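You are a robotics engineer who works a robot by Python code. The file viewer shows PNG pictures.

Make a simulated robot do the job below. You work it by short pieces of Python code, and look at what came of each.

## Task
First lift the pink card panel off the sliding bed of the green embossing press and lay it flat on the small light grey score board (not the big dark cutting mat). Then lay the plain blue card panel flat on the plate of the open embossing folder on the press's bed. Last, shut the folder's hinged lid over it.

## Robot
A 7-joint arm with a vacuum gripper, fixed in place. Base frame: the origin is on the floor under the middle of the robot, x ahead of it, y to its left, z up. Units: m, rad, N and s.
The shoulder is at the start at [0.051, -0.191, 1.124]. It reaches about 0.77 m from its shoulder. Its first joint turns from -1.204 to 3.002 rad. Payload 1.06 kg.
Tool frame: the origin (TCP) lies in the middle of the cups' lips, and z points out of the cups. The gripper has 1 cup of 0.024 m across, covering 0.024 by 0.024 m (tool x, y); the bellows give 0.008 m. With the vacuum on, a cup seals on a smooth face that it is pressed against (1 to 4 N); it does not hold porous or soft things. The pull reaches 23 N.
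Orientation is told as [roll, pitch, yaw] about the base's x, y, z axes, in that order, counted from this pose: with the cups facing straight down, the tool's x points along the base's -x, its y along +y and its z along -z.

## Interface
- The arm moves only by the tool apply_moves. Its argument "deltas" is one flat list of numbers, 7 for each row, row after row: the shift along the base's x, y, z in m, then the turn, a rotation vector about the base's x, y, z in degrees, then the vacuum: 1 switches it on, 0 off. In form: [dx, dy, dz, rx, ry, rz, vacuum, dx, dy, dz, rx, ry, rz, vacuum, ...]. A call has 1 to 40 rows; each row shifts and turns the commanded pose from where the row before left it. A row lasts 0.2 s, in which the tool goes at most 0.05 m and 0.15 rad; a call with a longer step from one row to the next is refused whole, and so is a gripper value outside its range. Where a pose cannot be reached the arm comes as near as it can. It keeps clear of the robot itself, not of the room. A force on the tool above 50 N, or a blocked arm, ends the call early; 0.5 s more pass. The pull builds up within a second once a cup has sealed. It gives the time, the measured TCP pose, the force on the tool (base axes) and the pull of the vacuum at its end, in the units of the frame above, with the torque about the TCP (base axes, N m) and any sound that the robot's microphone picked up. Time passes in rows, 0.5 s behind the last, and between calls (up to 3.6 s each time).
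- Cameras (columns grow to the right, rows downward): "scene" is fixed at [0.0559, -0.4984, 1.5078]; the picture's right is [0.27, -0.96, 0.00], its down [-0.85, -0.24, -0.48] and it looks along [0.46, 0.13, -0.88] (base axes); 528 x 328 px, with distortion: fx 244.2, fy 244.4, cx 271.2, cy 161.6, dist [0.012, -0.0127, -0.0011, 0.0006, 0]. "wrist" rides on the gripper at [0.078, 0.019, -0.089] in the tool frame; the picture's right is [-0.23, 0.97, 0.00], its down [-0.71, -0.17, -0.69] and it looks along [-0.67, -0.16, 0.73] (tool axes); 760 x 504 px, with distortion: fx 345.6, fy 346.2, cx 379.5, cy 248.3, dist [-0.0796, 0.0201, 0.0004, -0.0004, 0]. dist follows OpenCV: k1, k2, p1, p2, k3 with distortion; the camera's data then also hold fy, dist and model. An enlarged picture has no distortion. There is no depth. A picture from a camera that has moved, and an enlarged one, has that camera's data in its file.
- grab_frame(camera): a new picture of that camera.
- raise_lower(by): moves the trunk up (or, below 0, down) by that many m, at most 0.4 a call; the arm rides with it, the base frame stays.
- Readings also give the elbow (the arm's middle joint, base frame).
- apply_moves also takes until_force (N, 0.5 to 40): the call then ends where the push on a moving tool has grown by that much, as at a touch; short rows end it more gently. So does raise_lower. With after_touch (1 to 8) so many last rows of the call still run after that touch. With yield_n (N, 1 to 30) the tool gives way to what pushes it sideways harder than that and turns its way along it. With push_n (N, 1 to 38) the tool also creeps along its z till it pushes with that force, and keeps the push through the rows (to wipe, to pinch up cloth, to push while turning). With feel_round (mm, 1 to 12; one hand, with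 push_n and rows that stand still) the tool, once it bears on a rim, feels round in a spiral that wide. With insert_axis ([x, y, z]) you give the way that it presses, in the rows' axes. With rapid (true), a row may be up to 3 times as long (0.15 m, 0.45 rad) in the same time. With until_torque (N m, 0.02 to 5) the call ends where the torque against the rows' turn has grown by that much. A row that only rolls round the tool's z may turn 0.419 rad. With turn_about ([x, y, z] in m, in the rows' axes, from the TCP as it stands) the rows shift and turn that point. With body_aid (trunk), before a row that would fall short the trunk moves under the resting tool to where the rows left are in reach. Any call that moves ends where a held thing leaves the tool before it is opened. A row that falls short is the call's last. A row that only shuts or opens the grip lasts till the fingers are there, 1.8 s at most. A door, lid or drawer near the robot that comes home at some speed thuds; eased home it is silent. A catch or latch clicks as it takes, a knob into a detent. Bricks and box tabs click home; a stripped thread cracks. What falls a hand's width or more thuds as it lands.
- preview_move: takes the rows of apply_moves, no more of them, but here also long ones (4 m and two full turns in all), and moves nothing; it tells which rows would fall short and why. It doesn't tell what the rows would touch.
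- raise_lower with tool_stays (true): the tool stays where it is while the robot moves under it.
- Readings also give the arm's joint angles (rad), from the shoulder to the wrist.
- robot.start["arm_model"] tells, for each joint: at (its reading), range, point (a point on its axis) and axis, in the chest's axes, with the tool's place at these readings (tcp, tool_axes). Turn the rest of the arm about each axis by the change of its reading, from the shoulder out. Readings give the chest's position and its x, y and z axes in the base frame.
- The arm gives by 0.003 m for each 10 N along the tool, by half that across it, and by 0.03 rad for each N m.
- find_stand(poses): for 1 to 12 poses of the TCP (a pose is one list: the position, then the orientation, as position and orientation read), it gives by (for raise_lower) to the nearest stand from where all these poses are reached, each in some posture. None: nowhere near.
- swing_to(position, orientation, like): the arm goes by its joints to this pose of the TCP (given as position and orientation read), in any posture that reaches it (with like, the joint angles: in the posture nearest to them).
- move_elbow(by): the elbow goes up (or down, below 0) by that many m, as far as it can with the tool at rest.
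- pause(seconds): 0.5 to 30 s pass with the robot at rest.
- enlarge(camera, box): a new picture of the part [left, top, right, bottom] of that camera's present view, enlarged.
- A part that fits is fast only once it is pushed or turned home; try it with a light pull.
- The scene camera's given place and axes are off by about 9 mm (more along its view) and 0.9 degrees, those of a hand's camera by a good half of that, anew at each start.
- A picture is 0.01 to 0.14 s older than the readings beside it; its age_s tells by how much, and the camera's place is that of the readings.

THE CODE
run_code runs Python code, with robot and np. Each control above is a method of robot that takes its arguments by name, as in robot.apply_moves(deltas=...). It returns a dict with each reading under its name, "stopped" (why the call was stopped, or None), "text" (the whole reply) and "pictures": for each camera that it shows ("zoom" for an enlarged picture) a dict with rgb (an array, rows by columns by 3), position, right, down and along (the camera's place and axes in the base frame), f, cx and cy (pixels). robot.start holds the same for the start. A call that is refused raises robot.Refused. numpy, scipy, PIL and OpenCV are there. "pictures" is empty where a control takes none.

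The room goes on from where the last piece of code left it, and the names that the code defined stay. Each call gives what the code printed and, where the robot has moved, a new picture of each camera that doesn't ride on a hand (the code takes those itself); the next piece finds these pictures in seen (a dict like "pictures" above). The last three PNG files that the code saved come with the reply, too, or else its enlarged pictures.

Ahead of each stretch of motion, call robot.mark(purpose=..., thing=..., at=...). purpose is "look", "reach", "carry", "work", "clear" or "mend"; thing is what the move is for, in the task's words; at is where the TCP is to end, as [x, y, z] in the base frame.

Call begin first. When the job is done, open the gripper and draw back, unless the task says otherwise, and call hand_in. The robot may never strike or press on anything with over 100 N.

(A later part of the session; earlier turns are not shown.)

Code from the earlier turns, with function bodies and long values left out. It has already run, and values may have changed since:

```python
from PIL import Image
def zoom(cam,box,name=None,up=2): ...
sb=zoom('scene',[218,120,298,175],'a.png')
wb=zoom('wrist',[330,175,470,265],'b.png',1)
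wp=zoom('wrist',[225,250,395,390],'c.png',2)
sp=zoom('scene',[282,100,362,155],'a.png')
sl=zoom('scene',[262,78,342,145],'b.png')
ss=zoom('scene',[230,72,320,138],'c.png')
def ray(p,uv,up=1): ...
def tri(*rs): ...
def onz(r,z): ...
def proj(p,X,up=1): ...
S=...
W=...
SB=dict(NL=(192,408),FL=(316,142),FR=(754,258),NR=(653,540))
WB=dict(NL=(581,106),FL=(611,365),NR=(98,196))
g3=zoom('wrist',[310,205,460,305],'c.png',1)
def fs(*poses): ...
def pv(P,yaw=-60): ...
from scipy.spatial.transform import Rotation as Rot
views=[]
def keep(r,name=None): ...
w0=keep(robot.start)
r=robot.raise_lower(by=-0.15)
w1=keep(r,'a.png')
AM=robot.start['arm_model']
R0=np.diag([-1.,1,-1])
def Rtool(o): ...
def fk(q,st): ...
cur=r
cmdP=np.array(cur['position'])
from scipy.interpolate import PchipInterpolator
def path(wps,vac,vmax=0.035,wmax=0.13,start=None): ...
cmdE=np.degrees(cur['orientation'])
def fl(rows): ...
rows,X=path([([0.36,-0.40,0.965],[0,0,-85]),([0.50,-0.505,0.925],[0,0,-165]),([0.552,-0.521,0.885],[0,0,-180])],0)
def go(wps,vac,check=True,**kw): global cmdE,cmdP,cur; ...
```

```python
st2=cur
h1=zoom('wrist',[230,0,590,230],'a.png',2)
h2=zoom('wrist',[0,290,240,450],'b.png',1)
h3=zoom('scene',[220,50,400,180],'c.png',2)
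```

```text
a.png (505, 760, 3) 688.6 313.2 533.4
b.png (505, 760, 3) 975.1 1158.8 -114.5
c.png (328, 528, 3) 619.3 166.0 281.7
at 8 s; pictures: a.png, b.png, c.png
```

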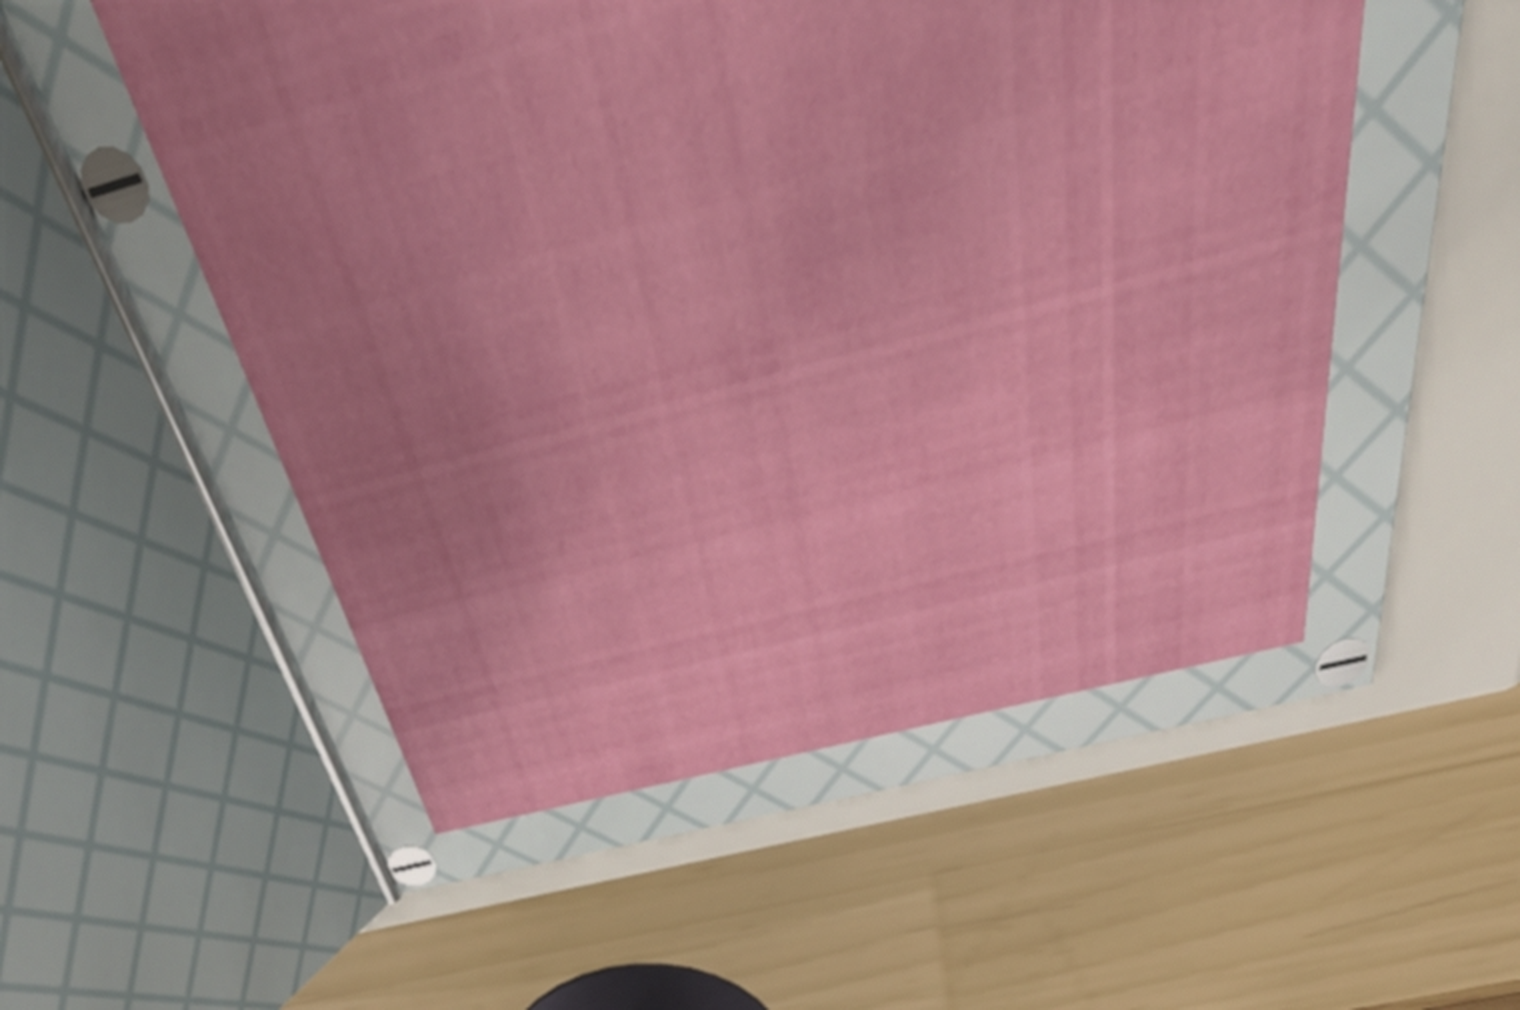

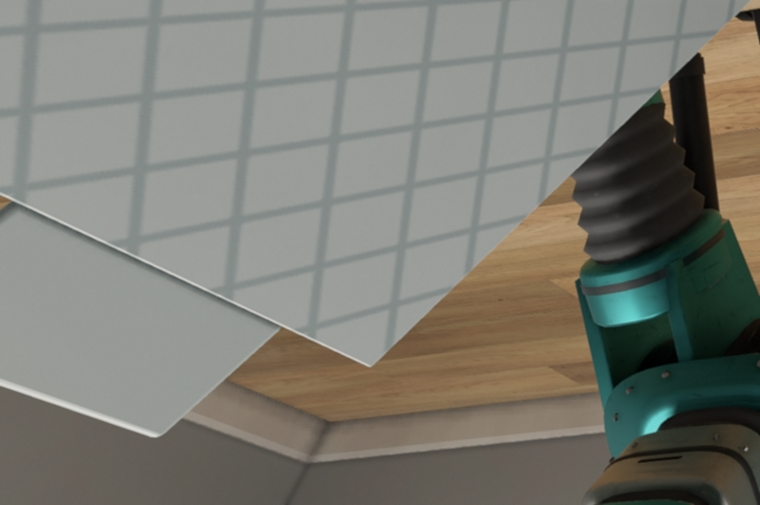

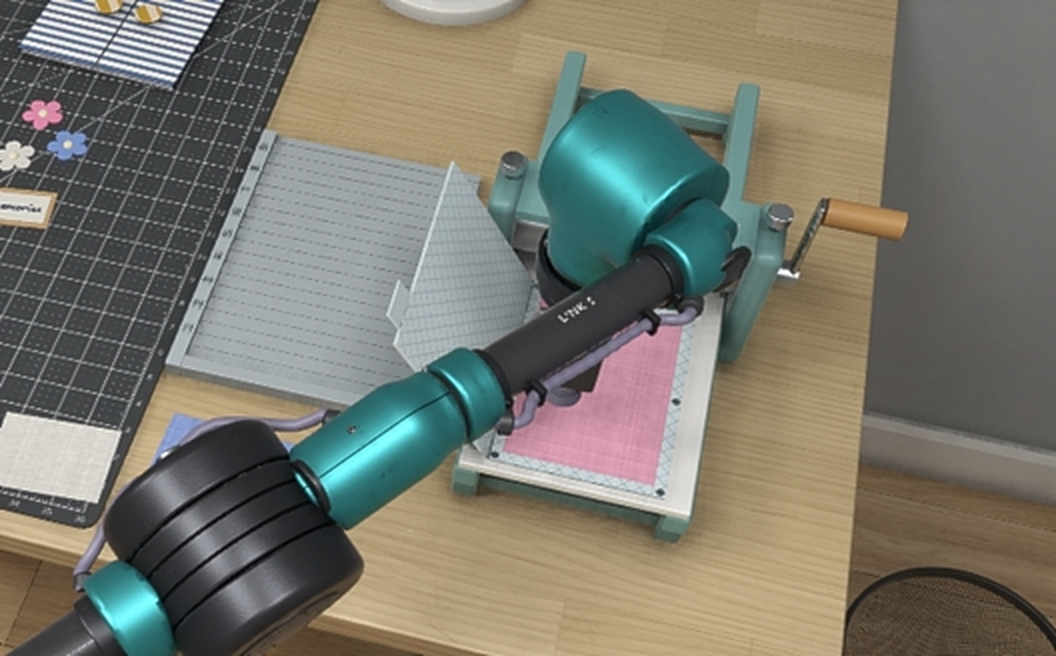

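```python
H=dict(sNL=(412,866),sML=(115,185),sNR=(1343,662),pNL=(436,833),pNR=(1304,641))
for k in H:
    print(k,onz(ray(h1,H[k],2),0.831),'ww',*tri(ray(h1,H[k],2),ray(wp,W[k],2)),'ws',*tri(ray(h1,H[k],2),ray(sp,S[k],2)))
print('lid near top',*tri(ray(h2,(371,366)),ray(wp,(1020,524),2)),*tri(ray(h2,(371,366)),ray(sp,(74,221),2)))
print('tab near top',*tri(ray(h2,(159,436)),ray(sp,(55,150),2)))
print('cup centre in zoom',proj(g3,robot.start['position']))
th=np.linspace(0,2*np.pi,200); 
c=np.array([proj(g3,np.array(robot.start['position'])+0.012*np.array([np.cos(t),np.sin(t),0])) for t in th]); print(c.min(0),c.max(0))
```

```text
sNL [ 0.5444 -0.4944  0.831 ] ww [ 0.536  -0.4874  0.8164] [0.0022, 0.0022] ws [ 0.5306 -0.4821  0.8088] [0.0045, 0.0045]
sML [ 0.6149 -0.4935  0.831 ] ww [ 0.6141 -0.4861  0.8154] [0.002, 0.002] ws [ 0.6124 -0.4799  0.8019] [0.0032, 0.0032]
sNR [ 0.5464 -0.5973  0.831 ] ww [ 0.5387 -0.6014  0.8175] [0.0016, 0.0016] ws [ 0.534  -0.5972  0.8119] [0.0078, 0.0078]
pNL [ 0.5481 -0.4986  0.831 ] ww [ 0.5404 -0.4917  0.8164] [0.0026, 0.0026] ws [ 0.5351 -0.4871  0.8091] [0.0045, 0.0045]
pNR [ 0.5498 -0.5931  0.831 ] ww [ 0.5428 -0.5964  0.8177] [0.002, 0.002] ws [ 0.5379 -0.5925  0.812 ] [0.0077, 0.0077]
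lid near top [ 0.5268 -0.4096  0.9167] [0.0024, 0.0024] [ 0.522  -0.4072  0.9139] [0.0002, 0.0002]
tab near top [ 0.5347 -0.3982  0.9252] [0.0009, 0.0009]
cup centre in zoom [332.7228 168.4659]
[156.8802  27.4135] [508.3869 291.2786]
at 8 s; pictures: none, as the robot has not moved
```

```python
def crop(p,box,name,up=6):
    im=Image.fromarray(p['rgb']).crop(box); im.resize((im.width*up,im.height*up),Image.BICUBIC).save(name)
crop(w1,(200,240,560,440),'a.png',4)
crop(w0,(140,160,600,420),'b.png',3)
g4=zoom('wrist',[270,200,510,504],'c.png',2)
```

```text
c.png (505, 760, 3) 550.1 361.9 77.7
at 8 s; pictures: a.png, b.png, c.png
```

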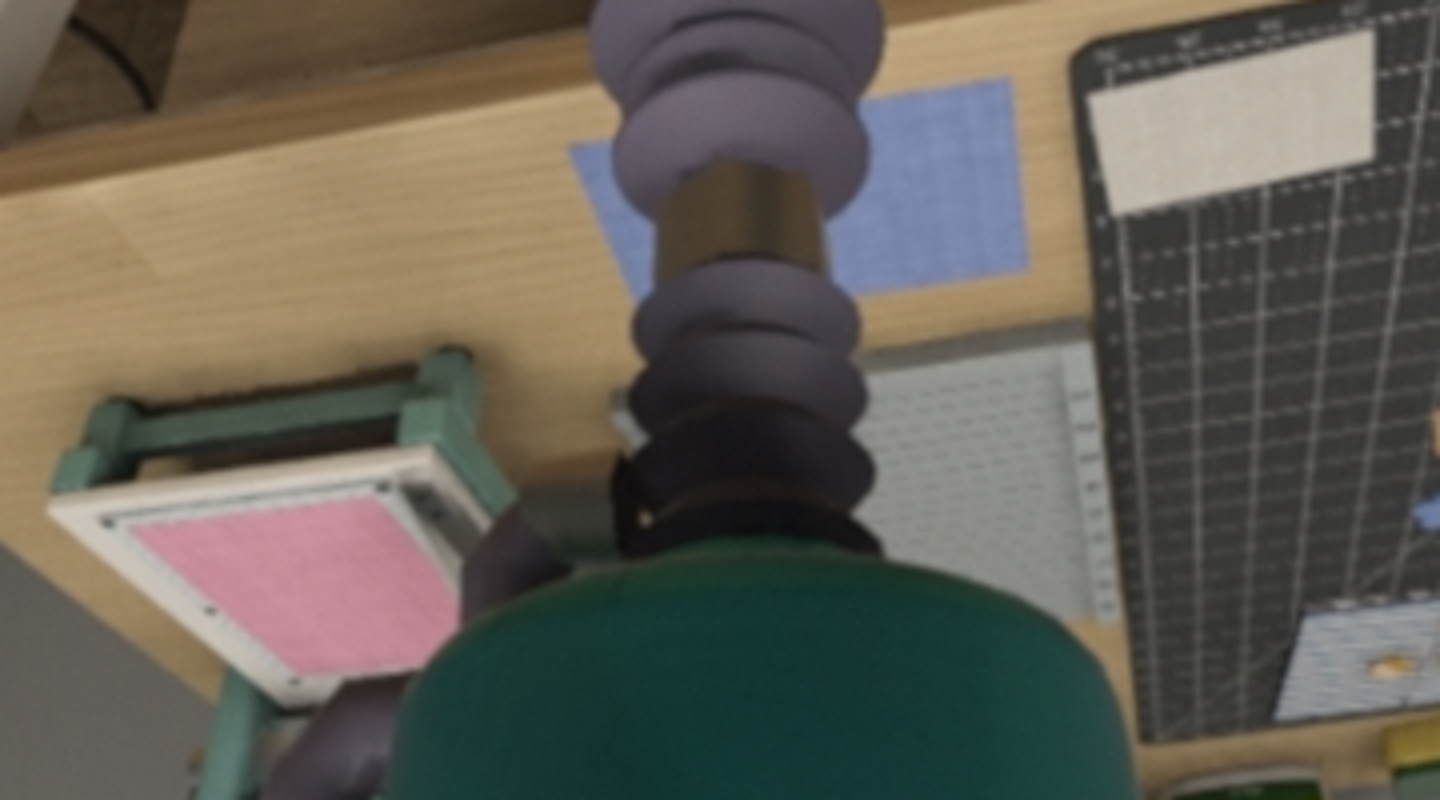

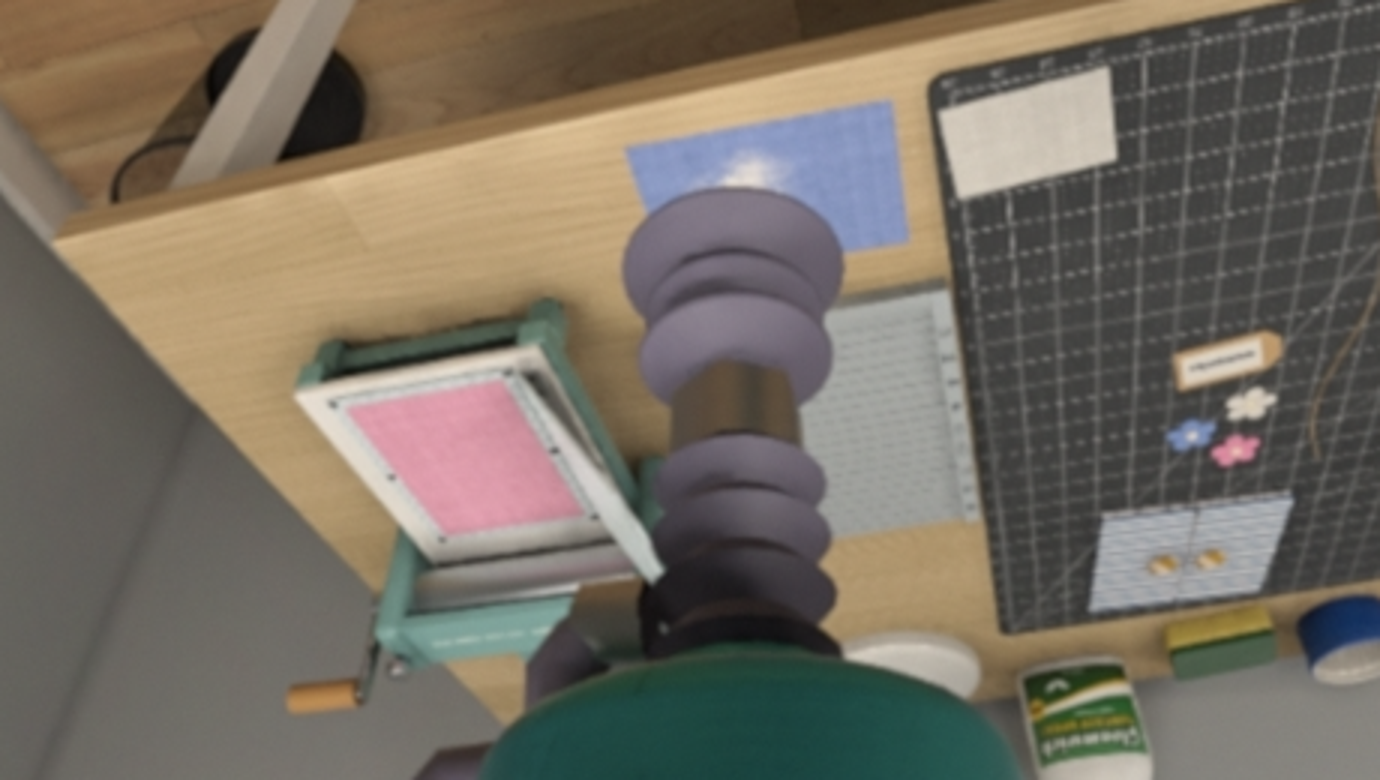

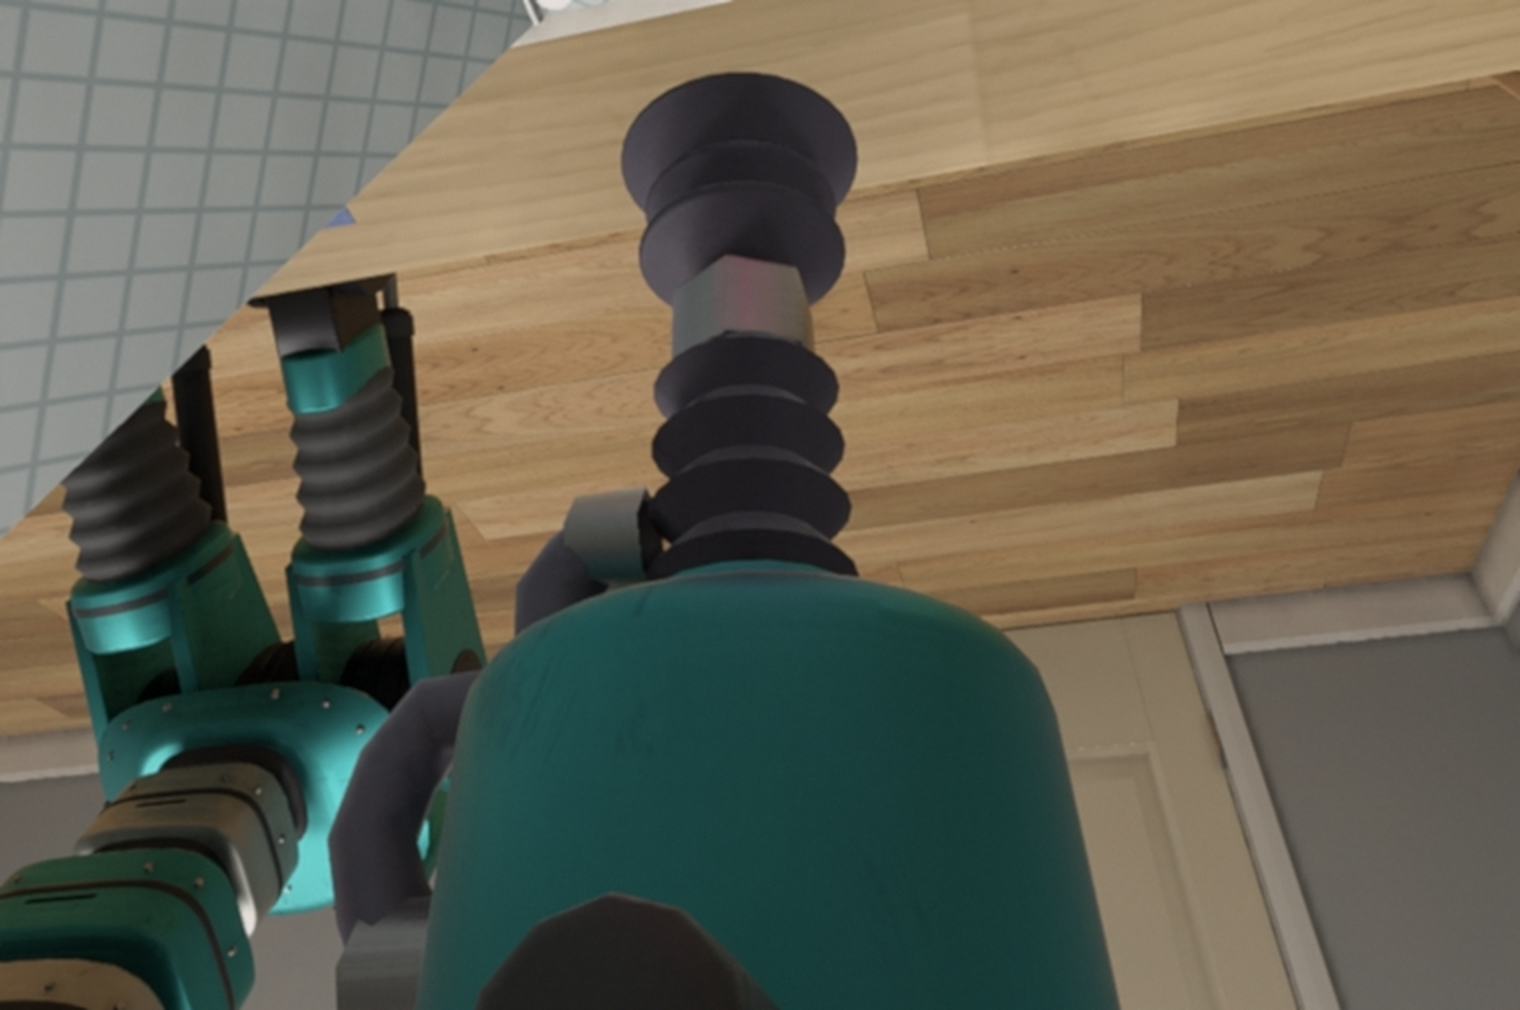

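```python
from scipy.optimize import least_squares
def cpx(uv,box,up): return ((uv[0]+0.5)/up-0.5+box[0],(uv[1]+0.5)/up-0.5+box[1])
obs=[] # (name, camtype, pic, unit dir in cam frame, sigma rad)
def camR(p): return np.array([p['right'],p['down'],p['along']]).T
def add(name,ct,p,uv,up=1,s=0.001):
    o,d=ray(p,uv,up); obs.append((name,ct,p,camR(p).T@d,s))
for k in S: add(k,'s',sp,S[k],2); add(k,'w',wp,W[k],2)
for k in H: add(k,'w',h1,H[k],2,0.0015)
for k in SB: add('b'+k,'s',sb,SB[k],2)
for k in WB: add('b'+k,'w',wb,WB[k],1)
add('bNR','w',g4,(356,223),2,0.002)
for k,uv in dict(sNL=(383,487),sNR=(109,523),sMR=(210,611),sFR=(293,681),pNL=(375,496),pNR=(129,525),pFR=(300,675),bNL=(1011,78),bFL=(1030,268),bNR=(570,146),wNR=(1088,96),wNL=(1374,28),wFL=(1375,159),wFR=(1113,216),stNR=(1304,614),stFR=(1275,721),boFL=(1118,620)).items():
    add(k,'w',w1,cpx(uv,(200,240),4),1,0.002)
for k,uv in dict(wNR=(939,110),wNL=(1109,67),wFL=(1117,159),wFR=(958,199),stNR=(1103,514),stFR=(1089,612),boFL=(978,518)).items():
    add(k,'w',w0,cpx(uv,(140,160),3),1,0.002)
add('wNR','s',sb,(133,354),2); add('wFR','s',sb,(190,187),2)
add('stNR','s',h3,(172,86),2,0.002); add('boFL','s',ss,(358,37),2,0.002)
add('lidN','s',sp,(74,221),2,0.002); add('lidN','w',h2,(371,366),1,0.003); add('lidN','w',wp,(1015,525),2,0.002)
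add('tabN','w',h2,(159,436),1,0.004); add('tabN','s',sp,(55,150),2,0.002)
rim=[(190,225),(563,225),(376,87),(246,124),(500,121),(205,168),(548,170),(202,275),(551,275),(300,97),(450,97)]
Rt0=Rtool(robot.start['orientation']); P0=np.array(robot.start['position'])
def corr(p,e):
    R=camR(p); return np.array(p['position'])+R@e[:3], R@Rot.from_rotvec(e[3:]).as_matrix()
zfix={}
def solve():
    global ew,es,PT,extra
    names=sorted({o[0] for o in obs})
    X0=[]
    for n in names:
        rs=[(np.array(o[2]['position']),camR(o[2])@o[3]) for o in obs if o[0]==n]
        X0.append(tri(*rs)[0] if len(rs)>1 else onz(rs[0],0.76))
    def res(x):
        ew,es,ex=x[:6],x[6:12],x[12:17]; P=dict(zip(names,x[17:].reshape(-1,3)))
        out=[ew[:3]/0.004,ew[3:]/0.006,es[:3]/0.007,es[3:]/0.01,[(ex[2]-0.012)/0.0003,ex[3]/0.0007]]
        for n,ct,p,d,s in obs:
            o,R=corr(p,ew if ct=='w' else es); v=R.T@(P[n]-o); v/=np.linalg.norm(v); out.append((v-d)/s)
        for n in names:
            if n in S: out.append([(P[n][2]-ex[0])/0.0004])
            if n in('bNL','bFL','bFR','bNR'): out.append([(P[n][2]-ex[1])/0.0003])
            if n in('wNL','wFL','wFR','wNR'): out.append([(P[n][2]-ex[1]-0.003)/0.001])
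        if 'plate' in zfix: out.append([(ex[0]-zfix['plate'])/0.0007])
        if 'table' in zfix: out.append([(ex[1]-zfix['table'])/0.0007])
        o,R=corr(g3,ew)
        for uv in rim:
            d=R@camR(g3).T@ray(g3,uv)[1]; X=onz((Rt0.T@(o-P0),Rt0.T@d),ex[3]); out.append([(np.hypot(X[0],X[1])-ex[2])/0.0003])
        o,R=corr(g4,ew); Rt=Rtool(st2['orientation']); ot=Rt.T@(o-st2['position'])
        for uv in [(456,750),(419,1000),(1064,750),(1117,1000)]:
            d=Rt.T@R@camR(g4).T@ray(g4,uv,2)[1]; out.append([(abs(ot[0]*d[1]-ot[1]*d[0])/np.hypot(d[0],d[1])-ex[4])/0.0003])
        return np.concatenate(out)
    x0=np.r_[np.zeros(12),0.82,0.76,0.012,0,0.018,np.ravel(X0)]
    s=least_squares(res,x0,x_scale=0.01); x=s.x
    ew,es,extra=x[:6],x[6:12],x[12:17]; PT=dict(zip(names,x[17:].reshape(-1,3)))
    sd=np.sqrt(np.diag(np.linalg.inv(s.jac.T@s.jac)))
    print('cost',2*s.cost,len(s.fun),'ew',ew,sd[:6],'es',es,'extra',extra,sd[12:17])
    for i,n in enumerate(names): print(n,PT[n],sd[17+3*i:20+3*i])
solve()
def cray(ct,p,uv,up=1):
    o,R=corr(p,ew if ct=='w' else es); return o,R@camR(p).T@ray(p,uv,up)[1]
```

```text
cost 38.160195405311654 245 ew [-0.0031 -0.0044  0.0055 -0.0012  0.0018  0.0115] [0.0002 0.0005 0.0015 0.0018 0.0009 0.0023] es [ 0.0015 -0.0027 -0.0138 -0.0037  0.0073 -0.    ] extra [ 0.8098  0.7499  0.0122 -0.0001  0.0198] [0.0011 0.0012 0.0002 0.0007 0.0003]
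bFL [ 0.5472 -0.2447  0.7498] [0.0012 0.0008 0.0012]
bFR [ 0.5425 -0.3917  0.7499] [0.0014 0.001  0.0012]
bNL [ 0.4432 -0.241   0.7498] [0.001  0.0006 0.0012]
bNR [ 0.4383 -0.388   0.7499] [0.0006 0.0004 0.0012]
boFL [ 0.8403 -0.2267  0.7613] [0.006  0.0016 0.0038]
lidN [ 0.5305 -0.4131  0.9096] [0.001  0.0009 0.0012]
pFL [ 0.6859 -0.4915  0.8099] [0.0016 0.0008 0.0012]
pFR [ 0.6875 -0.5955  0.8098] [0.0017 0.001  0.0012]
pNL [ 0.5395 -0.4916  0.8099] [0.0007 0.0003 0.0011]
pNR [ 0.5401 -0.5964  0.8098] [0.0009 0.0005 0.0011]
sFL [ 0.6903 -0.4865  0.8098] [0.0016 0.0008 0.0012]
sFR [ 0.6911 -0.6005  0.8098] [0.0018 0.001  0.0012]
sML [ 0.6132 -0.4866  0.8098] [0.0009 0.0004 0.0012]
sMR [ 0.6136 -0.6007  0.8098] [0.0014 0.0009 0.0012]
sNL [ 0.5352 -0.487   0.8098] [0.0007 0.0003 0.0011]
sNR [ 0.536  -0.6012  0.8097] [0.0009 0.0005 0.0011]
stFR [ 1.0193 -0.1402  0.7612] [0.0183 0.0031 0.0079]
stNR [ 0.8725 -0.1297  0.757 ] [0.0067 0.0022 0.0041]
tabN [ 0.5429 -0.4045  0.9205] [0.0013 0.0015 0.0014]
wFL [ 0.5111 -0.1234  0.7529] [0.002  0.0012 0.0015]
wFR [ 0.5179 -0.2133  0.7529] [0.0015 0.0009 0.0015]
wNL [ 0.4476 -0.1283  0.7528] [0.0017 0.0011 0.0015]
wNR [ 0.4545 -0.2179  0.7527] [0.0013 0.0008 0.0015]
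at 8 s; pictures: none, as the robot has not moved
```

```python
def touch(dz,vac,f=3.0,step=0.003):
    global cur,cmdP
    n=int(np.ceil(abs(dz)/step))
    cur=robot.apply_moves(deltas=fl([[0,0,-abs(dz)/n,0,0,0,vac]]*n),until_force=f); print(cur['text']); print('stopped:',cur['stopped'])
    cmdP=np.array([cmdP[0],cmdP[1],cur['position'][2]])
    return cur
def hold(n,vac):
    global cur
    cur=robot.apply_moves(deltas=fl([[0,0,0,0,0,0,vac]]*n)); print(cur['text']); return cur
wps=[([0.560,-0.517,0.845],[0,0,-180]),([0.562,-0.516,0.818],[0,0,-180])]
rows,X=path(wps,0,vmax=0.022)
t=robot.preview_move(deltas=fl(rows)+[0,0,-0.018,0,0,0,1])['text']; print(t)
if 'every row' in t:
    robot.mark(purpose='reach',thing='pink card panel',at=[0.562,-0.516,0.809])
    go(wps,0,vmax=0.022)
    touch(0.018,1,3.0)
    st3=cur; w3=keep(cur,'a.png')
    h4=zoom('wrist',[200,0,720,340],'b.png',2)
```

```text
every row is in reach
t: 9.1
position: [0.5628, -0.5172, 0.8169]
orientation: [-0.002, -0.006, -3.137]
force: [-0.6, -0.1, -0.4]
torque: [0.03, 0.0, -0.04]
pull: 0.0
joint angles: [-0.724, 2.433, 0.054, 0.288, -0.211, 1.477, -0.667]
elbow: [0.3105, -0.3862, 1.0014]
joints allow a turn about the tool's z of: [3.665, -2.269]
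trunk travel left (down, up): [-0.265, 0.227]
chest position: [0.0636, -0.0006, 0.9869]
chest axes: [[0.821, 0.0, -0.5709], [0.0, 1.0, 0.0], [0.5709, 0.0, 0.821]]
t: 10.5
position: [0.5623, -0.5158, 0.8101]
orientation: [-0.002, -0.006, -3.137]
force: [-0.5, -0.1, 0.8]
torque: [0.0, -0.05, -0.06]
pull: 14.4
joint angles: [-0.714, 2.428, 0.063, 0.333, -0.229, 1.44, -0.658]
elbow: [0.3078, -0.3875, 1.0032]
joints allow a turn about the tool's z of: [3.665, -2.269]
trunk travel left (down, up): [-0.265, 0.227]
chest position: [0.0635, -0.0006, 0.9869]
chest axes: [[0.821, 0.0, -0.5709], [0.0, 1.0, 0.0], [0.5709, 0.0, 0.821]]
stopped in row 4: the force on the tool changed by as much as was asked; the commanded pose now lies on the row's line, as far along as the tool got
stopped: stopped in row 4: the force on the tool changed by as much as was asked; the commanded pose now lies on the row's line, as far along as the tool got
b.png (505, 760, 3) 469.3 257.4 368.6
at 11 s; pictures: scene, a.png, b.png
```

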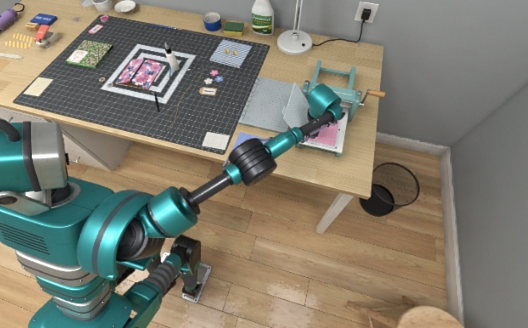

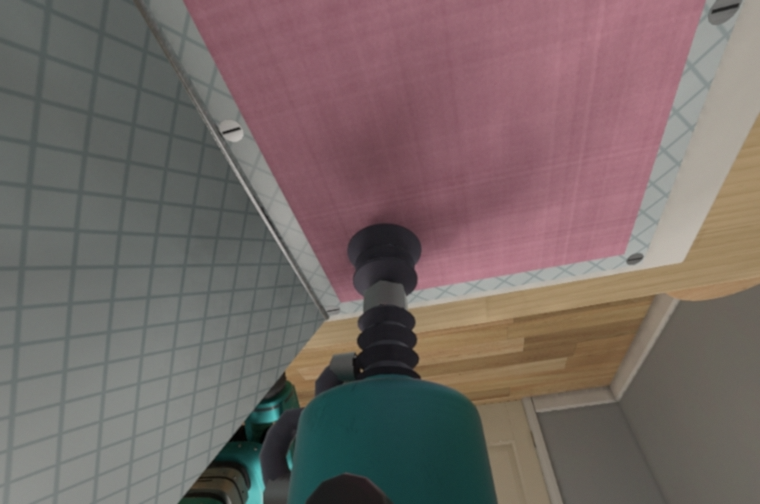

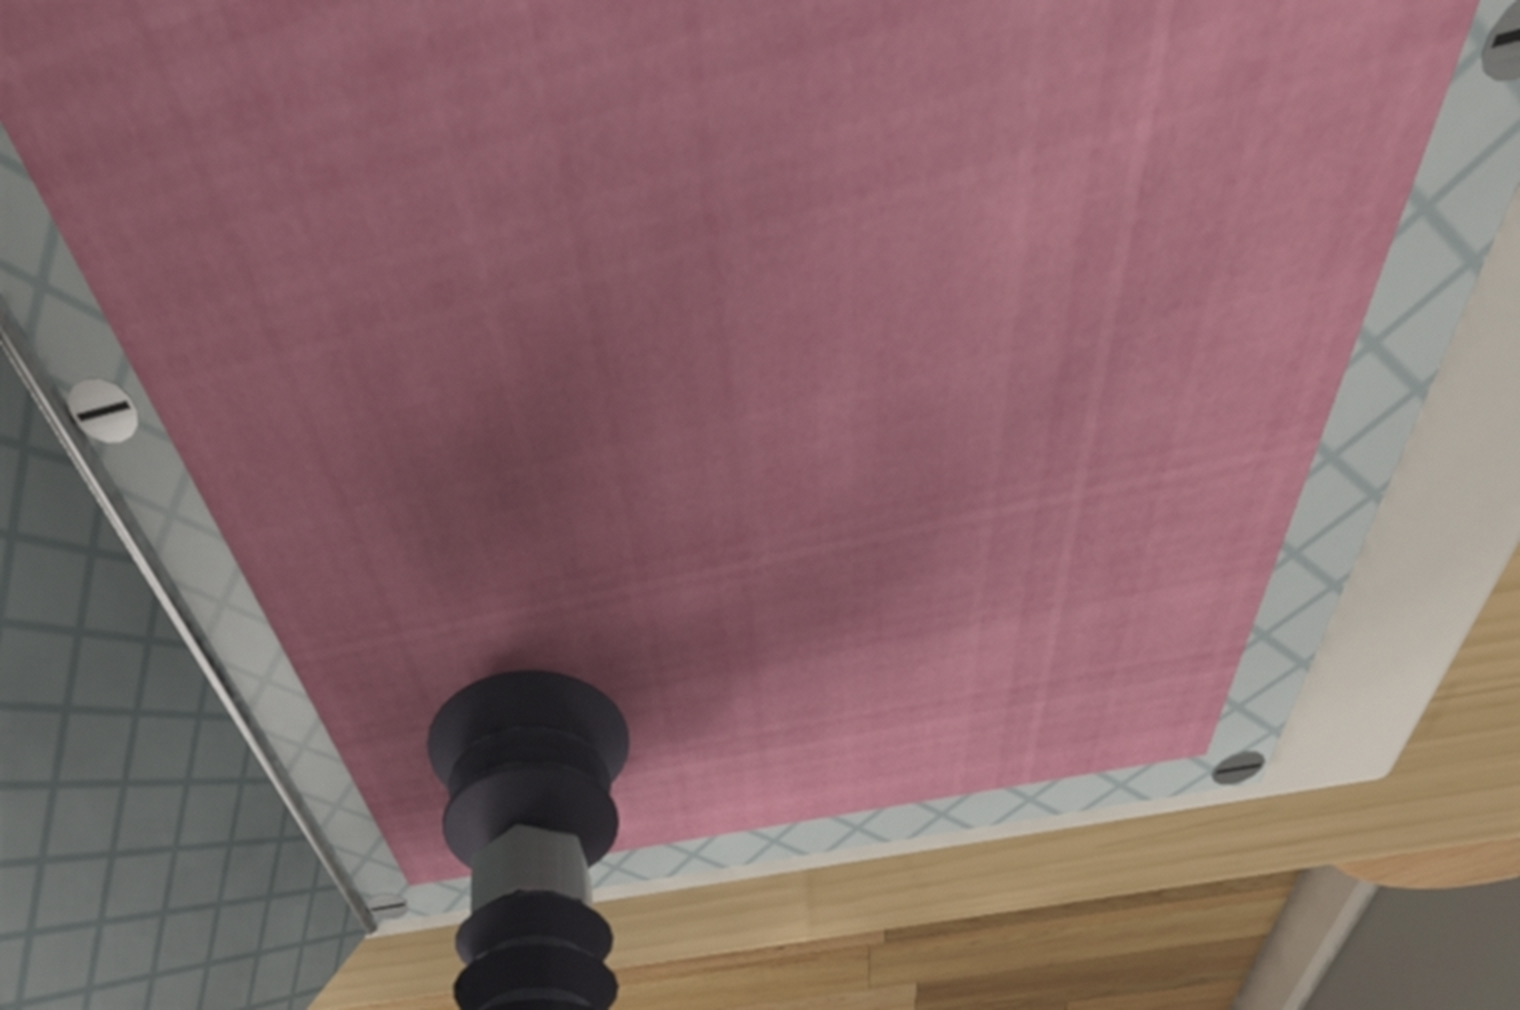

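```python
H4=dict(sNL=(388,906),sML=(103,411),sNR=(1238,768),pNL=(410,885),pNR=(1207,753))
for k in H4: add(k,'w',h4,H4[k],2,0.002)
add('sMR','w',w3,(725,8),1,0.004)
zfix['plate']=0.8106
solve()
for k,uv in dict(NLin=(203,482),FLin=(383,48),FR=(783,129),NRin=(648,582),NRout=(641,604),NLout=(161,497)).items(): print('board',k,onz(cray('s',ss,uv,2),0.762))
print('board NR foot',onz(cray('s',ss,(639,622),2),0.750),'NL top',*tri(cray('s',sb,(293,27),2),cray('w',wb,(679,452),1)))
for k,uv in dict(N=(346,394),F=(460,41)).items(): print('lid top',k,onz(cray('s',sl,uv,2),0.9096))
for k,uv in dict(N=(333,338),F=(356,271)).items(): print('tab top',k,onz(cray('s',sl,uv,2),0.9205))
print('hinge',*tri(cray('w',h4,(372,931),2),cray('w',h1,(393,901),2),cray('s',sp,(291,487),2)))
print('bridge',*tri(cray('s',sl,(1034,228),2),cray('w',wp,(505,855),2)))
lo=np.array(AM['range'])[:,0]; hi=np.array(AM['range'])[:,1]
def ik(q0,P,E,st,w=0.002):
    Rg=Rtool(np.radians(E))
    def f(q):
        p,R,_,_=fk(q,st); return np.r_[p-P,0.2*Rot.from_matrix(R@Rg.T).as_rotvec(),w*(q-q0)]
    return least_squares(f,np.clip(q0,lo+1e-4,hi-1e-4),bounds=(lo,hi)).x
lidpts=np.array([[x,-0.413,0.910] for x in np.linspace(0.53,0.695,12)]+[[x,-0.4045,0.9205] for x in (0.543,0.557,0.572)])
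def segd(a,b,pts):
    t=np.clip((pts-a)@(b-a)/((b-a)@(b-a)),0,1); return np.linalg.norm(pts-a-t[:,None]*(b-a),axis=1).min()
def sim(X):
    q=np.array(cur['joint angles'])
    for x in X:
        q=ik(q,x[:3],x[3:],cur); p,R,pts,ax=fk(q,cur)
        a=pts[4]-0.06*ax[4]; b=pts[4]+0.189*ax[4]
        print(x[:3],np.round(x[3:]),np.round(q,2),'err %.4f'%np.linalg.norm(p-x[:3]),'elb',np.round(pts[3],3),'fore-lid %.3f'%segd(a,b,lidpts),'tool-lid %.3f'%segd(p,pts[5],lidpts))
    return q
wps=[([0.556,-0.515,0.86],[0,0,-180]),([0.535,-0.480,0.925],[0,0,-180]),([0.555,-0.40,0.958],[0,0,-180]),([0.60,-0.30,0.945],[0,0,-180]),([0.632,-0.282,0.87],[0,0,-180]),([0.642,-0.282,0.79],[0,0,-180])]
rows,X=path(wps,1); print(robot.preview_move(deltas=fl(rows)+[0,0,-0.035,0,0,0,1])['text']); sim(X)
```

```text
cost 41.89077085338254 264 ew [-0.0032 -0.0043  0.0038 -0.0016  0.0027  0.011 ] [0.0002 0.0005 0.0009 0.0013 0.0007 0.0019] es [ 0.0012 -0.003  -0.0168 -0.0036  0.0074 -0.0008] extra [ 0.8103  0.7505  0.0123 -0.0003  0.0201] [0.0006 0.0008 0.0001 0.0006 0.0003]
bFL [ 0.5473 -0.2441  0.7504] [0.0011 0.0006 0.0009]
bFR [ 0.5427 -0.3915  0.7505] [0.0014 0.001  0.0009]
bNL [ 0.443  -0.2404  0.7505] [0.0009 0.0006 0.0009]
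bNR [ 0.4383 -0.3877  0.7505] [0.0005 0.0004 0.0008]
boFL [ 0.8409 -0.2257  0.7622] [0.0059 0.0014 0.0036]
lidN [ 0.5308 -0.4127  0.9107] [0.0009 0.0009 0.0008]
pFL [ 0.6869 -0.4915  0.8103] [0.0014 0.0008 0.0007]
pFR [ 0.6887 -0.5957  0.8103] [0.0015 0.0009 0.0007]
pNL [ 0.5399 -0.4917  0.8104] [0.0006 0.0002 0.0006]
pNR [ 0.5407 -0.5969  0.8103] [0.0007 0.0004 0.0006]
sFL [ 0.6914 -0.4864  0.8103] [0.0014 0.0008 0.0007]
sFR [ 0.6922 -0.6007  0.8103] [0.0015 0.0009 0.0007]
sML [ 0.614  -0.4865  0.8102] [0.0007 0.0003 0.0007]
sMR [ 0.6147 -0.6011  0.8102] [0.0009 0.0006 0.0007]
sNL [ 0.5357 -0.487   0.8102] [0.0006 0.0002 0.0006]
sNR [ 0.5366 -0.6017  0.8102] [0.0007 0.0004 0.0006]
stFR [ 1.0185 -0.1391  0.7629] [0.0183 0.003  0.0077]
stNR [ 0.873  -0.1286  0.758 ] [0.0067 0.002  0.0039]
tabN [ 0.5434 -0.4041  0.9217] [0.0012 0.0015 0.001 ]
wFL [ 0.5111 -0.1225  0.7536] [0.0019 0.0011 0.0013]
wFR [ 0.5179 -0.2127  0.7536] [0.0014 0.0008 0.0012]
wNL [ 0.4473 -0.1275  0.7534] [0.0016 0.001  0.0013]
wNR [ 0.4544 -0.2173  0.7534] [0.0013 0.0007 0.0012]
board NLin [ 0.5933 -0.2386  0.762 ]
board FLin [ 0.8392 -0.2377  0.762 ]
board FR [ 0.84   -0.4161  0.762 ]
board NRin [ 0.5945 -0.4171  0.762 ]
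board NRout [ 0.5839 -0.417   0.762 ]
board NLout [ 0.5819 -0.2253  0.762 ]
board NR foot [ 0.584  -0.4169  0.75  ] NL top [ 0.5796 -0.2271  0.7642] [0.0004, 0.0004]
lid top N [ 0.5319 -0.4112  0.9096]
lid top F [ 0.6949 -0.4114  0.9096]
tab top N [ 0.5441 -0.4032  0.9205]
tab top F [ 0.5732 -0.4035  0.9205]
hinge [ 0.5315 -0.4831  0.811 ] [0.0001, 0.0003, 0.0004]
bridge [ 0.7012 -0.624   0.8719] [0.0001, 0.0001]
would fall short: row 12 (row 12: joint 2 at its end (1 is at the shoulder); short by 0.037 m and 0.0 rad; another posture of the arm reaches the last pose; with body_aid the robot looks for a place from which the rows are in reach)
[ 0.562  -0.516   0.8101] [   0.    0. -180.] [-0.69  2.42  0.07  0.37 -0.24  1.42 -0.65] err 0.0000 elb [ 0.308 -0.389  1.008] fore-lid 0.155 tool-lid 0.103
[ 0.5608 -0.5159  0.8259] [   0.    0. -180.] [-0.65  2.42  0.06  0.37 -0.26  1.44 -0.65] err 0.0000 elb [ 0.306 -0.389  1.017] fore-lid 0.165 tool-lid 0.103
[ 0.5573 -0.5153  0.8525] [   0.    0. -180.] [-0.58  2.42  0.04  0.39 -0.29  1.48 -0.64] err 0.0000 elb [ 0.302 -0.389  1.034] fore-lid 0.182 tool-lid 0.102
[ 0.5486 -0.5088  0.8846] [   0.    0. -180.] [-0.43  2.42  0.02  0.51 -0.36  1.48 -0.6 ] err 0.0000 elb [ 0.291 -0.39   1.065] fore-lid 0.207 tool-lid 0.096
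[ 0.5372 -0.4905  0.9141] [   0.    0. -180.] [-0.26  2.43  0.    0.69 -0.44  1.46 -0.53] err 0.0000 elb [ 0.272 -0.389  1.101] fore-lid 0.226 tool-lid 0.078
[ 0.5361 -0.4683  0.9338] [   0.    0. -180.] [-0.18  2.46 -0.    0.77 -0.46  1.47 -0.47] err 0.0000 elb [ 0.266 -0.382  1.12 ] fore-lid 0.231 tool-lid 0.060
[ 0.5435 -0.4373  0.9498] [   0.    0. -180.] [-0.15  2.51  0.02  0.82 -0.46  1.48 -0.41] err 0.0000 elb [ 0.268 -0.369  1.133] fore-lid 0.231 tool-lid 0.044
[ 0.5537 -0.4041  0.9579] [   0.    0. -180.] [-0.15  2.57  0.05  0.85 -0.44  1.48 -0.34] err 0.0000 elb [ 0.274 -0.355  1.141] fore-lid 0.227 tool-lid 0.038
[ 0.5651 -0.3702  0.957 ] [   0.    0. -180.] [-0.19  2.57  0.22  0.84 -0.56  1.5  -0.23] err 0.0000 elb [ 0.283 -0.351  1.135] fore-lid 0.221 tool-lid 0.051
[ 0.5796 -0.334   0.9534] [   0.    0. -180.] [-0.28  2.57  0.47  0.8  -0.72  1.55 -0.1 ] err 0.0000 elb [ 0.298 -0.345  1.119] fore-lid 0.216 tool-lid 0.078
[ 0.5945 -0.3063  0.9478] [   0.    0. -180.] [-0.43  2.57  0.82  0.71 -0.97  1.65 -0.01] err 0.0001 elb [ 0.317 -0.339  1.093] fore-lid 0.210 tool-lid 0.104
[ 0.6087 -0.2934  0.9348] [   0.    0. -180.] [-0.66  2.57  1.43  0.61 -1.44  1.79  0.03] err 0.0010 elb [ 0.337 -0.332  1.052] fore-lid 0.184 tool-lid 0.117
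[ 0.6233 -0.2848  0.9014] [   0.    0. -180.] [-0.76  2.57  1.56  0.63 -1.55  1.74  0.06] err 0.0051 elb [ 0.343 -0.332  1.029] fore-lid 0.155 tool-lid 0.127
[ 0.6328 -0.282   0.8657] [   0.    0. -180.] [-0.83  2.57  1.56  0.64 -1.55  1.67  0.06] err 0.0073 elb [ 0.346 -0.332  1.011] fore-lid 0.128 tool-lid 0.130
[ 0.6386 -0.282   0.8329] [   0.    0. -180.] [-0.89  2.57  1.57  0.64 -1.56  1.6   0.06] err 0.0085 elb [ 0.348 -0.332  0.995] fore-lid 0.104 tool-lid 0.129
[ 0.6415 -0.282   0.8057] [   0.    0. -180.] [-0.94  2.57  1.57  0.64 -1.56  1.55  0.06] err 0.0094 elb [ 0.348 -0.332  0.982] fore-lid 0.086 tool-lid 0.129
[ 0.642 -0.282  0.79 ] [   0.    0. -180.] [-0.97  2.57  1.57  0.64 -1.56  1.52  0.06] err 0.0096 elb [ 0.348 -0.332  0.974] fore-lid 0.076 tool-lid 0.129
at 11 s; pictures: scene
```

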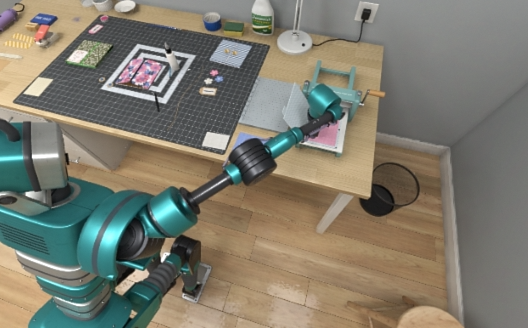

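```python
for tx,ty in [(0.622,-0.295),(0.626,-0.295),(0.63,-0.295),(0.634,-0.295),(0.626,-0.285),(0.63,-0.305)]:
    wps=[([0.556,-0.515,0.86],[0,0,-180]),([0.535,-0.480,0.925],[0,0,-180]),([0.545,-0.40,0.958],[0,0,-180]),([0.572,-0.305,0.948],[0,0,-180]),([0.605,-0.29,0.875],[0,0,-180]),([tx,ty,0.785],[0,0,-180])]
    rows,X=path(wps,1); print(tx,ty,robot.preview_move(deltas=fl(rows)+[0,0,-0.03,0,0,0,1])['text'])
    if (tx,ty)==(0.626,-0.295): sim(np.vstack([X,X[-1]-[0,0,0.024,0,0,0]]))
```

```text
0.622 -0.295 every row is in reach
0.626 -0.295 every row is in reach
[ 0.562  -0.516   0.8101] [   0.    0. -180.] [-0.69  2.42  0.07  0.37 -0.24  1.42 -0.65] err 0.0000 elb [ 0.308 -0.389  1.008] fore-lid 0.155 tool-lid 0.103
[ 0.5607 -0.5159  0.8269] [   0.    0. -180.] [-0.65  2.42  0.06  0.37 -0.26  1.44 -0.65] err 0.0000 elb [ 0.306 -0.389  1.018] fore-lid 0.165 tool-lid 0.103
[ 0.5568 -0.5152  0.8552] [   0.    0. -180.] [-0.57  2.42  0.04  0.4  -0.29  1.48 -0.64] err 0.0000 elb [ 0.302 -0.389  1.036] fore-lid 0.184 tool-lid 0.102
[ 0.5467 -0.5066  0.8894] [   0.    0. -180.] [-0.4   2.42  0.02  0.54 -0.38  1.48 -0.59] err 0.0000 elb [ 0.288 -0.391  1.072] fore-lid 0.211 tool-lid 0.094
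[ 0.5357 -0.486   0.9192] [   0.    0. -180.] [-0.23  2.43 -0.    0.72 -0.45  1.46 -0.52] err 0.0000 elb [ 0.27  -0.388  1.107] fore-lid 0.228 tool-lid 0.074
[ 0.5363 -0.4598  0.939 ] [   0.    0. -180.] [-0.16  2.47 -0.    0.8  -0.47  1.47 -0.45] err 0.0000 elb [ 0.264 -0.38   1.126] fore-lid 0.231 tool-lid 0.055
[ 0.541  -0.4244  0.9542] [   0.    0. -180.] [-0.11  2.52  0.02  0.88 -0.47  1.46 -0.37] err 0.0000 elb [ 0.264 -0.366  1.142] fore-lid 0.231 tool-lid 0.039
[ 0.5471 -0.3884  0.9578] [   0.    0. -180.] [-0.09  2.57  0.06  0.95 -0.48  1.44 -0.28] err 0.0000 elb [ 0.266 -0.355  1.151] fore-lid 0.224 tool-lid 0.041
[ 0.5559 -0.3469  0.9555] [   0.    0. -180.] [-0.13  2.57  0.24  0.98 -0.59  1.46 -0.14] err 0.0000 elb [ 0.273 -0.351  1.147] fore-lid 0.218 tool-lid 0.067
[ 0.5669 -0.3127  0.9507] [   0.    0. -180.] [-0.21  2.57  0.43  0.96 -0.7   1.49 -0.03] err 0.0000 elb [ 0.287 -0.346  1.135] fore-lid 0.216 tool-lid 0.097
[ 0.5799 -0.2991  0.9379] [   0.    0. -180.] [-0.3   2.57  0.58  0.9  -0.79  1.51  0.02] err 0.0000 elb [ 0.301 -0.343  1.116] fore-lid 0.206 tool-lid 0.107
[ 0.5959 -0.2917  0.9014] [   0.    0. -180.] [-0.44  2.57  0.7   0.84 -0.88  1.49  0.04] err 0.0000 elb [ 0.319 -0.341  1.088] fore-lid 0.174 tool-lid 0.115
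[ 0.6083 -0.29    0.8644] [   0.    0. -180.] [-0.57  2.57  0.83  0.78 -0.97  1.47  0.05] err 0.0000 elb [ 0.331 -0.339  1.059] fore-lid 0.141 tool-lid 0.120
[ 0.6176 -0.2907  0.8298] [   0.    0. -180.] [-0.7   2.57  0.98  0.71 -1.09  1.46  0.04] err 0.0000 elb [ 0.341 -0.336  1.029] fore-lid 0.110 tool-lid 0.122
[ 0.6235 -0.2928  0.8013] [   0.    0. -180.] [-0.83  2.57  1.19  0.64 -1.25  1.48  0.03] err 0.0001 elb [ 0.346 -0.334  1.001] fore-lid 0.085 tool-lid 0.120
[ 0.626 -0.295  0.785] [   0.    0. -180.] [-0.92  2.57  1.38  0.61 -1.41  1.5   0.02] err 0.0002 elb [ 0.348 -0.333  0.982] fore-lid 0.071 tool-lid 0.118
[ 0.626 -0.295  0.761] [   0.    0. -180.] [-1.    2.57  1.5   0.6  -1.51  1.49  0.02] err 0.0004 elb [ 0.348 -0.332  0.964] fore-lid 0.056 tool-lid 0.118
0.63 -0.295 would fall short: row 15 (row 15: joint 2 at its end (1 is at the shoulder); short by 0.009 m and 0.0 rad; another posture of the arm reaches the last pose; with body_aid the robot looks for a place from which the rows are in reach)
0.634 -0.295 would fall short: row 14, 15 (row 14: joint 2 at its end (1 is at the shoulder); short by 0.005 m and 0.0 rad; another posture of the arm reaches the last pose; with body_aid the robot looks for a place from which the rows are in reach)
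0.626 -0.285 would fall short: row 16 (row 16: joint 2 at its end (1 is at the shoulder); short by 0.02 m and 0.0 rad; another posture of the arm reaches the last pose; with body_aid the robot looks for a place from which the rows are in reach)
0.63 -0.305 would fall short: row 15 (row 15: joint 2 at its end (1 is at the shoulder); short by 0.004 m and 0.0 rad; another posture of the arm reaches the last pose; with body_aid the robot looks for a place from which the rows are in reach)
at 11 s; pictures: scene
```

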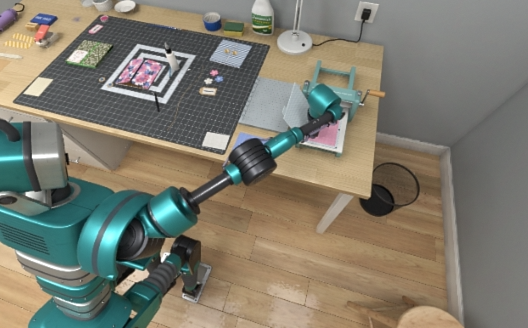

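```python
robot.mark(purpose='carry',thing='pink card panel',at=[0.622,-0.294,0.761])
go([([0.558,-0.516,0.85],[0,0,-180]),([0.543,-0.503,0.90],[0,0,-180])],1,vmax=0.022)
keep(cur,'a.png'); z=zoom('scene',[240,60,390,170],'b.png')
```

```text
t: 12.2
position: [0.542, -0.5037, 0.8994]
orientation: [-0.002, -0.006, -3.137]
force: [0.5, 0.7, 0.1]
torque: [-0.02, 0.01, -0.01]
pull: 13.8
joint angles: [-0.363, 2.423, 0.009, 0.565, -0.393, 1.496, -0.59]
elbow: [0.2862, -0.3911, 1.0794]
joints allow a turn about the tool's z of: [3.665, -2.443]
trunk travel left (down, up): [-0.265, 0.227]
chest position: [0.0636, -0.0007, 0.9869]
chest axes: [[0.8209, 0.0, -0.571], [0.0, 1.0, 0.0001], [0.571, -0.0001, 0.8209]]
b.png (328, 528, 3) 731.2 133.2 302.9
at 12 s; pictures: scene, a.png, b.png
```

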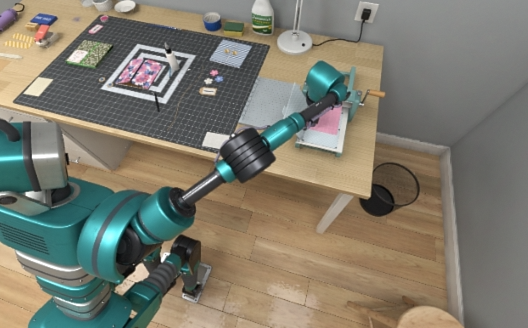

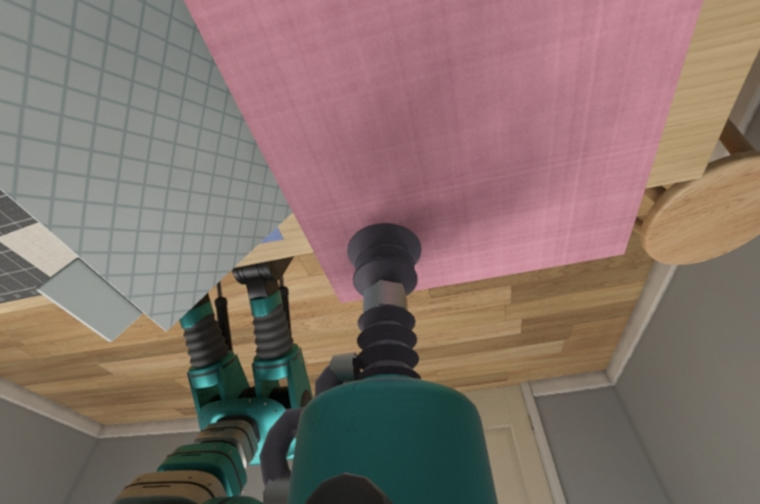

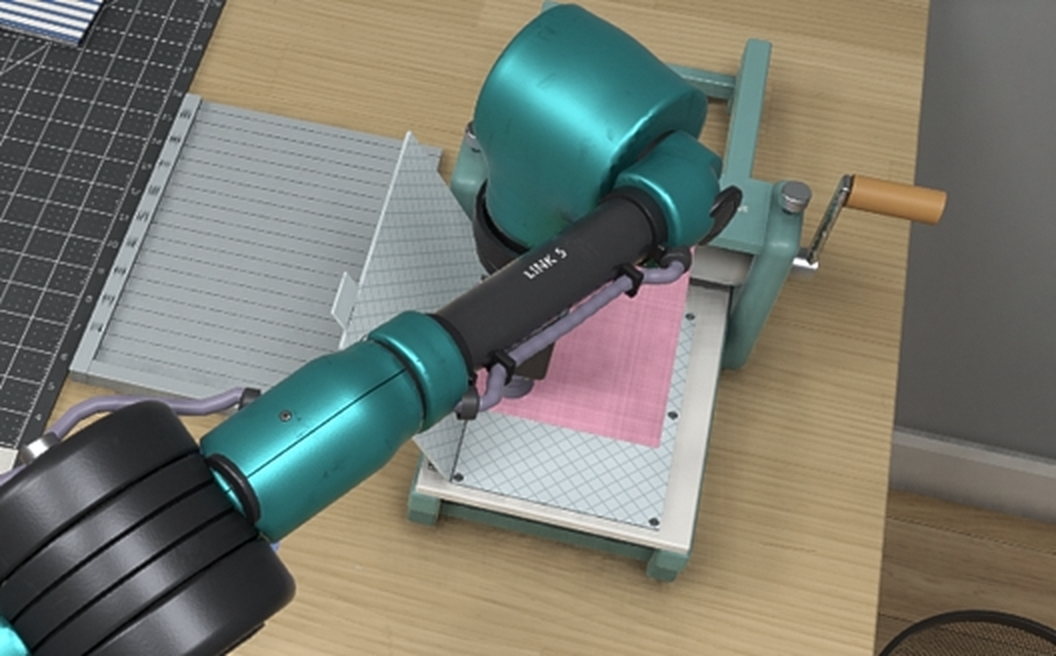

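```python
w5=views[-1][1]
go([([0.535,-0.470,0.935],[0,0,-180]),([0.545,-0.40,0.955],[0,0,-180]),([0.572,-0.305,0.946],[0,0,-180]),([0.603,-0.29,0.875],[0,0,-180]),([0.621,-0.293,0.785],[0,0,-180])],1)
w6=keep(cur,'a.png'); z=zoom('scene',[200,55,370,175],'b.png'); h6=zoom('wrist',[150,100,720,400],'c.png',2)
p,R,pts,ax=fk(cur['joint angles'],cur); print(segd(pts[4]-0.06*ax[4],pts[4]+0.189*ax[4],lidpts))
```

```text
t: 15.3
position: [0.6217, -0.2919, 0.7829]
orientation: [-0.002, -0.007, -3.138]
force: [0.2, -0.2, -0.4]
torque: [-0.01, 0.0, 0.01]
pull: 14.4
joint angles: [-0.838, 2.562, 1.127, 0.66, -1.204, 1.435, 0.026]
elbow: [0.3491, -0.3353, 0.9958]
joints allow a turn about the tool's z of: [2.967, -2.967]
trunk travel left (down, up): [-0.265, 0.227]
chest position: [0.0635, -0.0006, 0.9868]
chest axes: [[0.821, 0.0, -0.5709], [0.0, 1.0, 0.0], [0.5709, 0.0, 0.821]]
b.png (328, 528, 3) 670.6 226.3 291.5
c.png (505, 760, 3) 432.6 300.5 250.2
0.07290851681876814
at 15 s; pictures: scene, a.png, b.png, c.png
```

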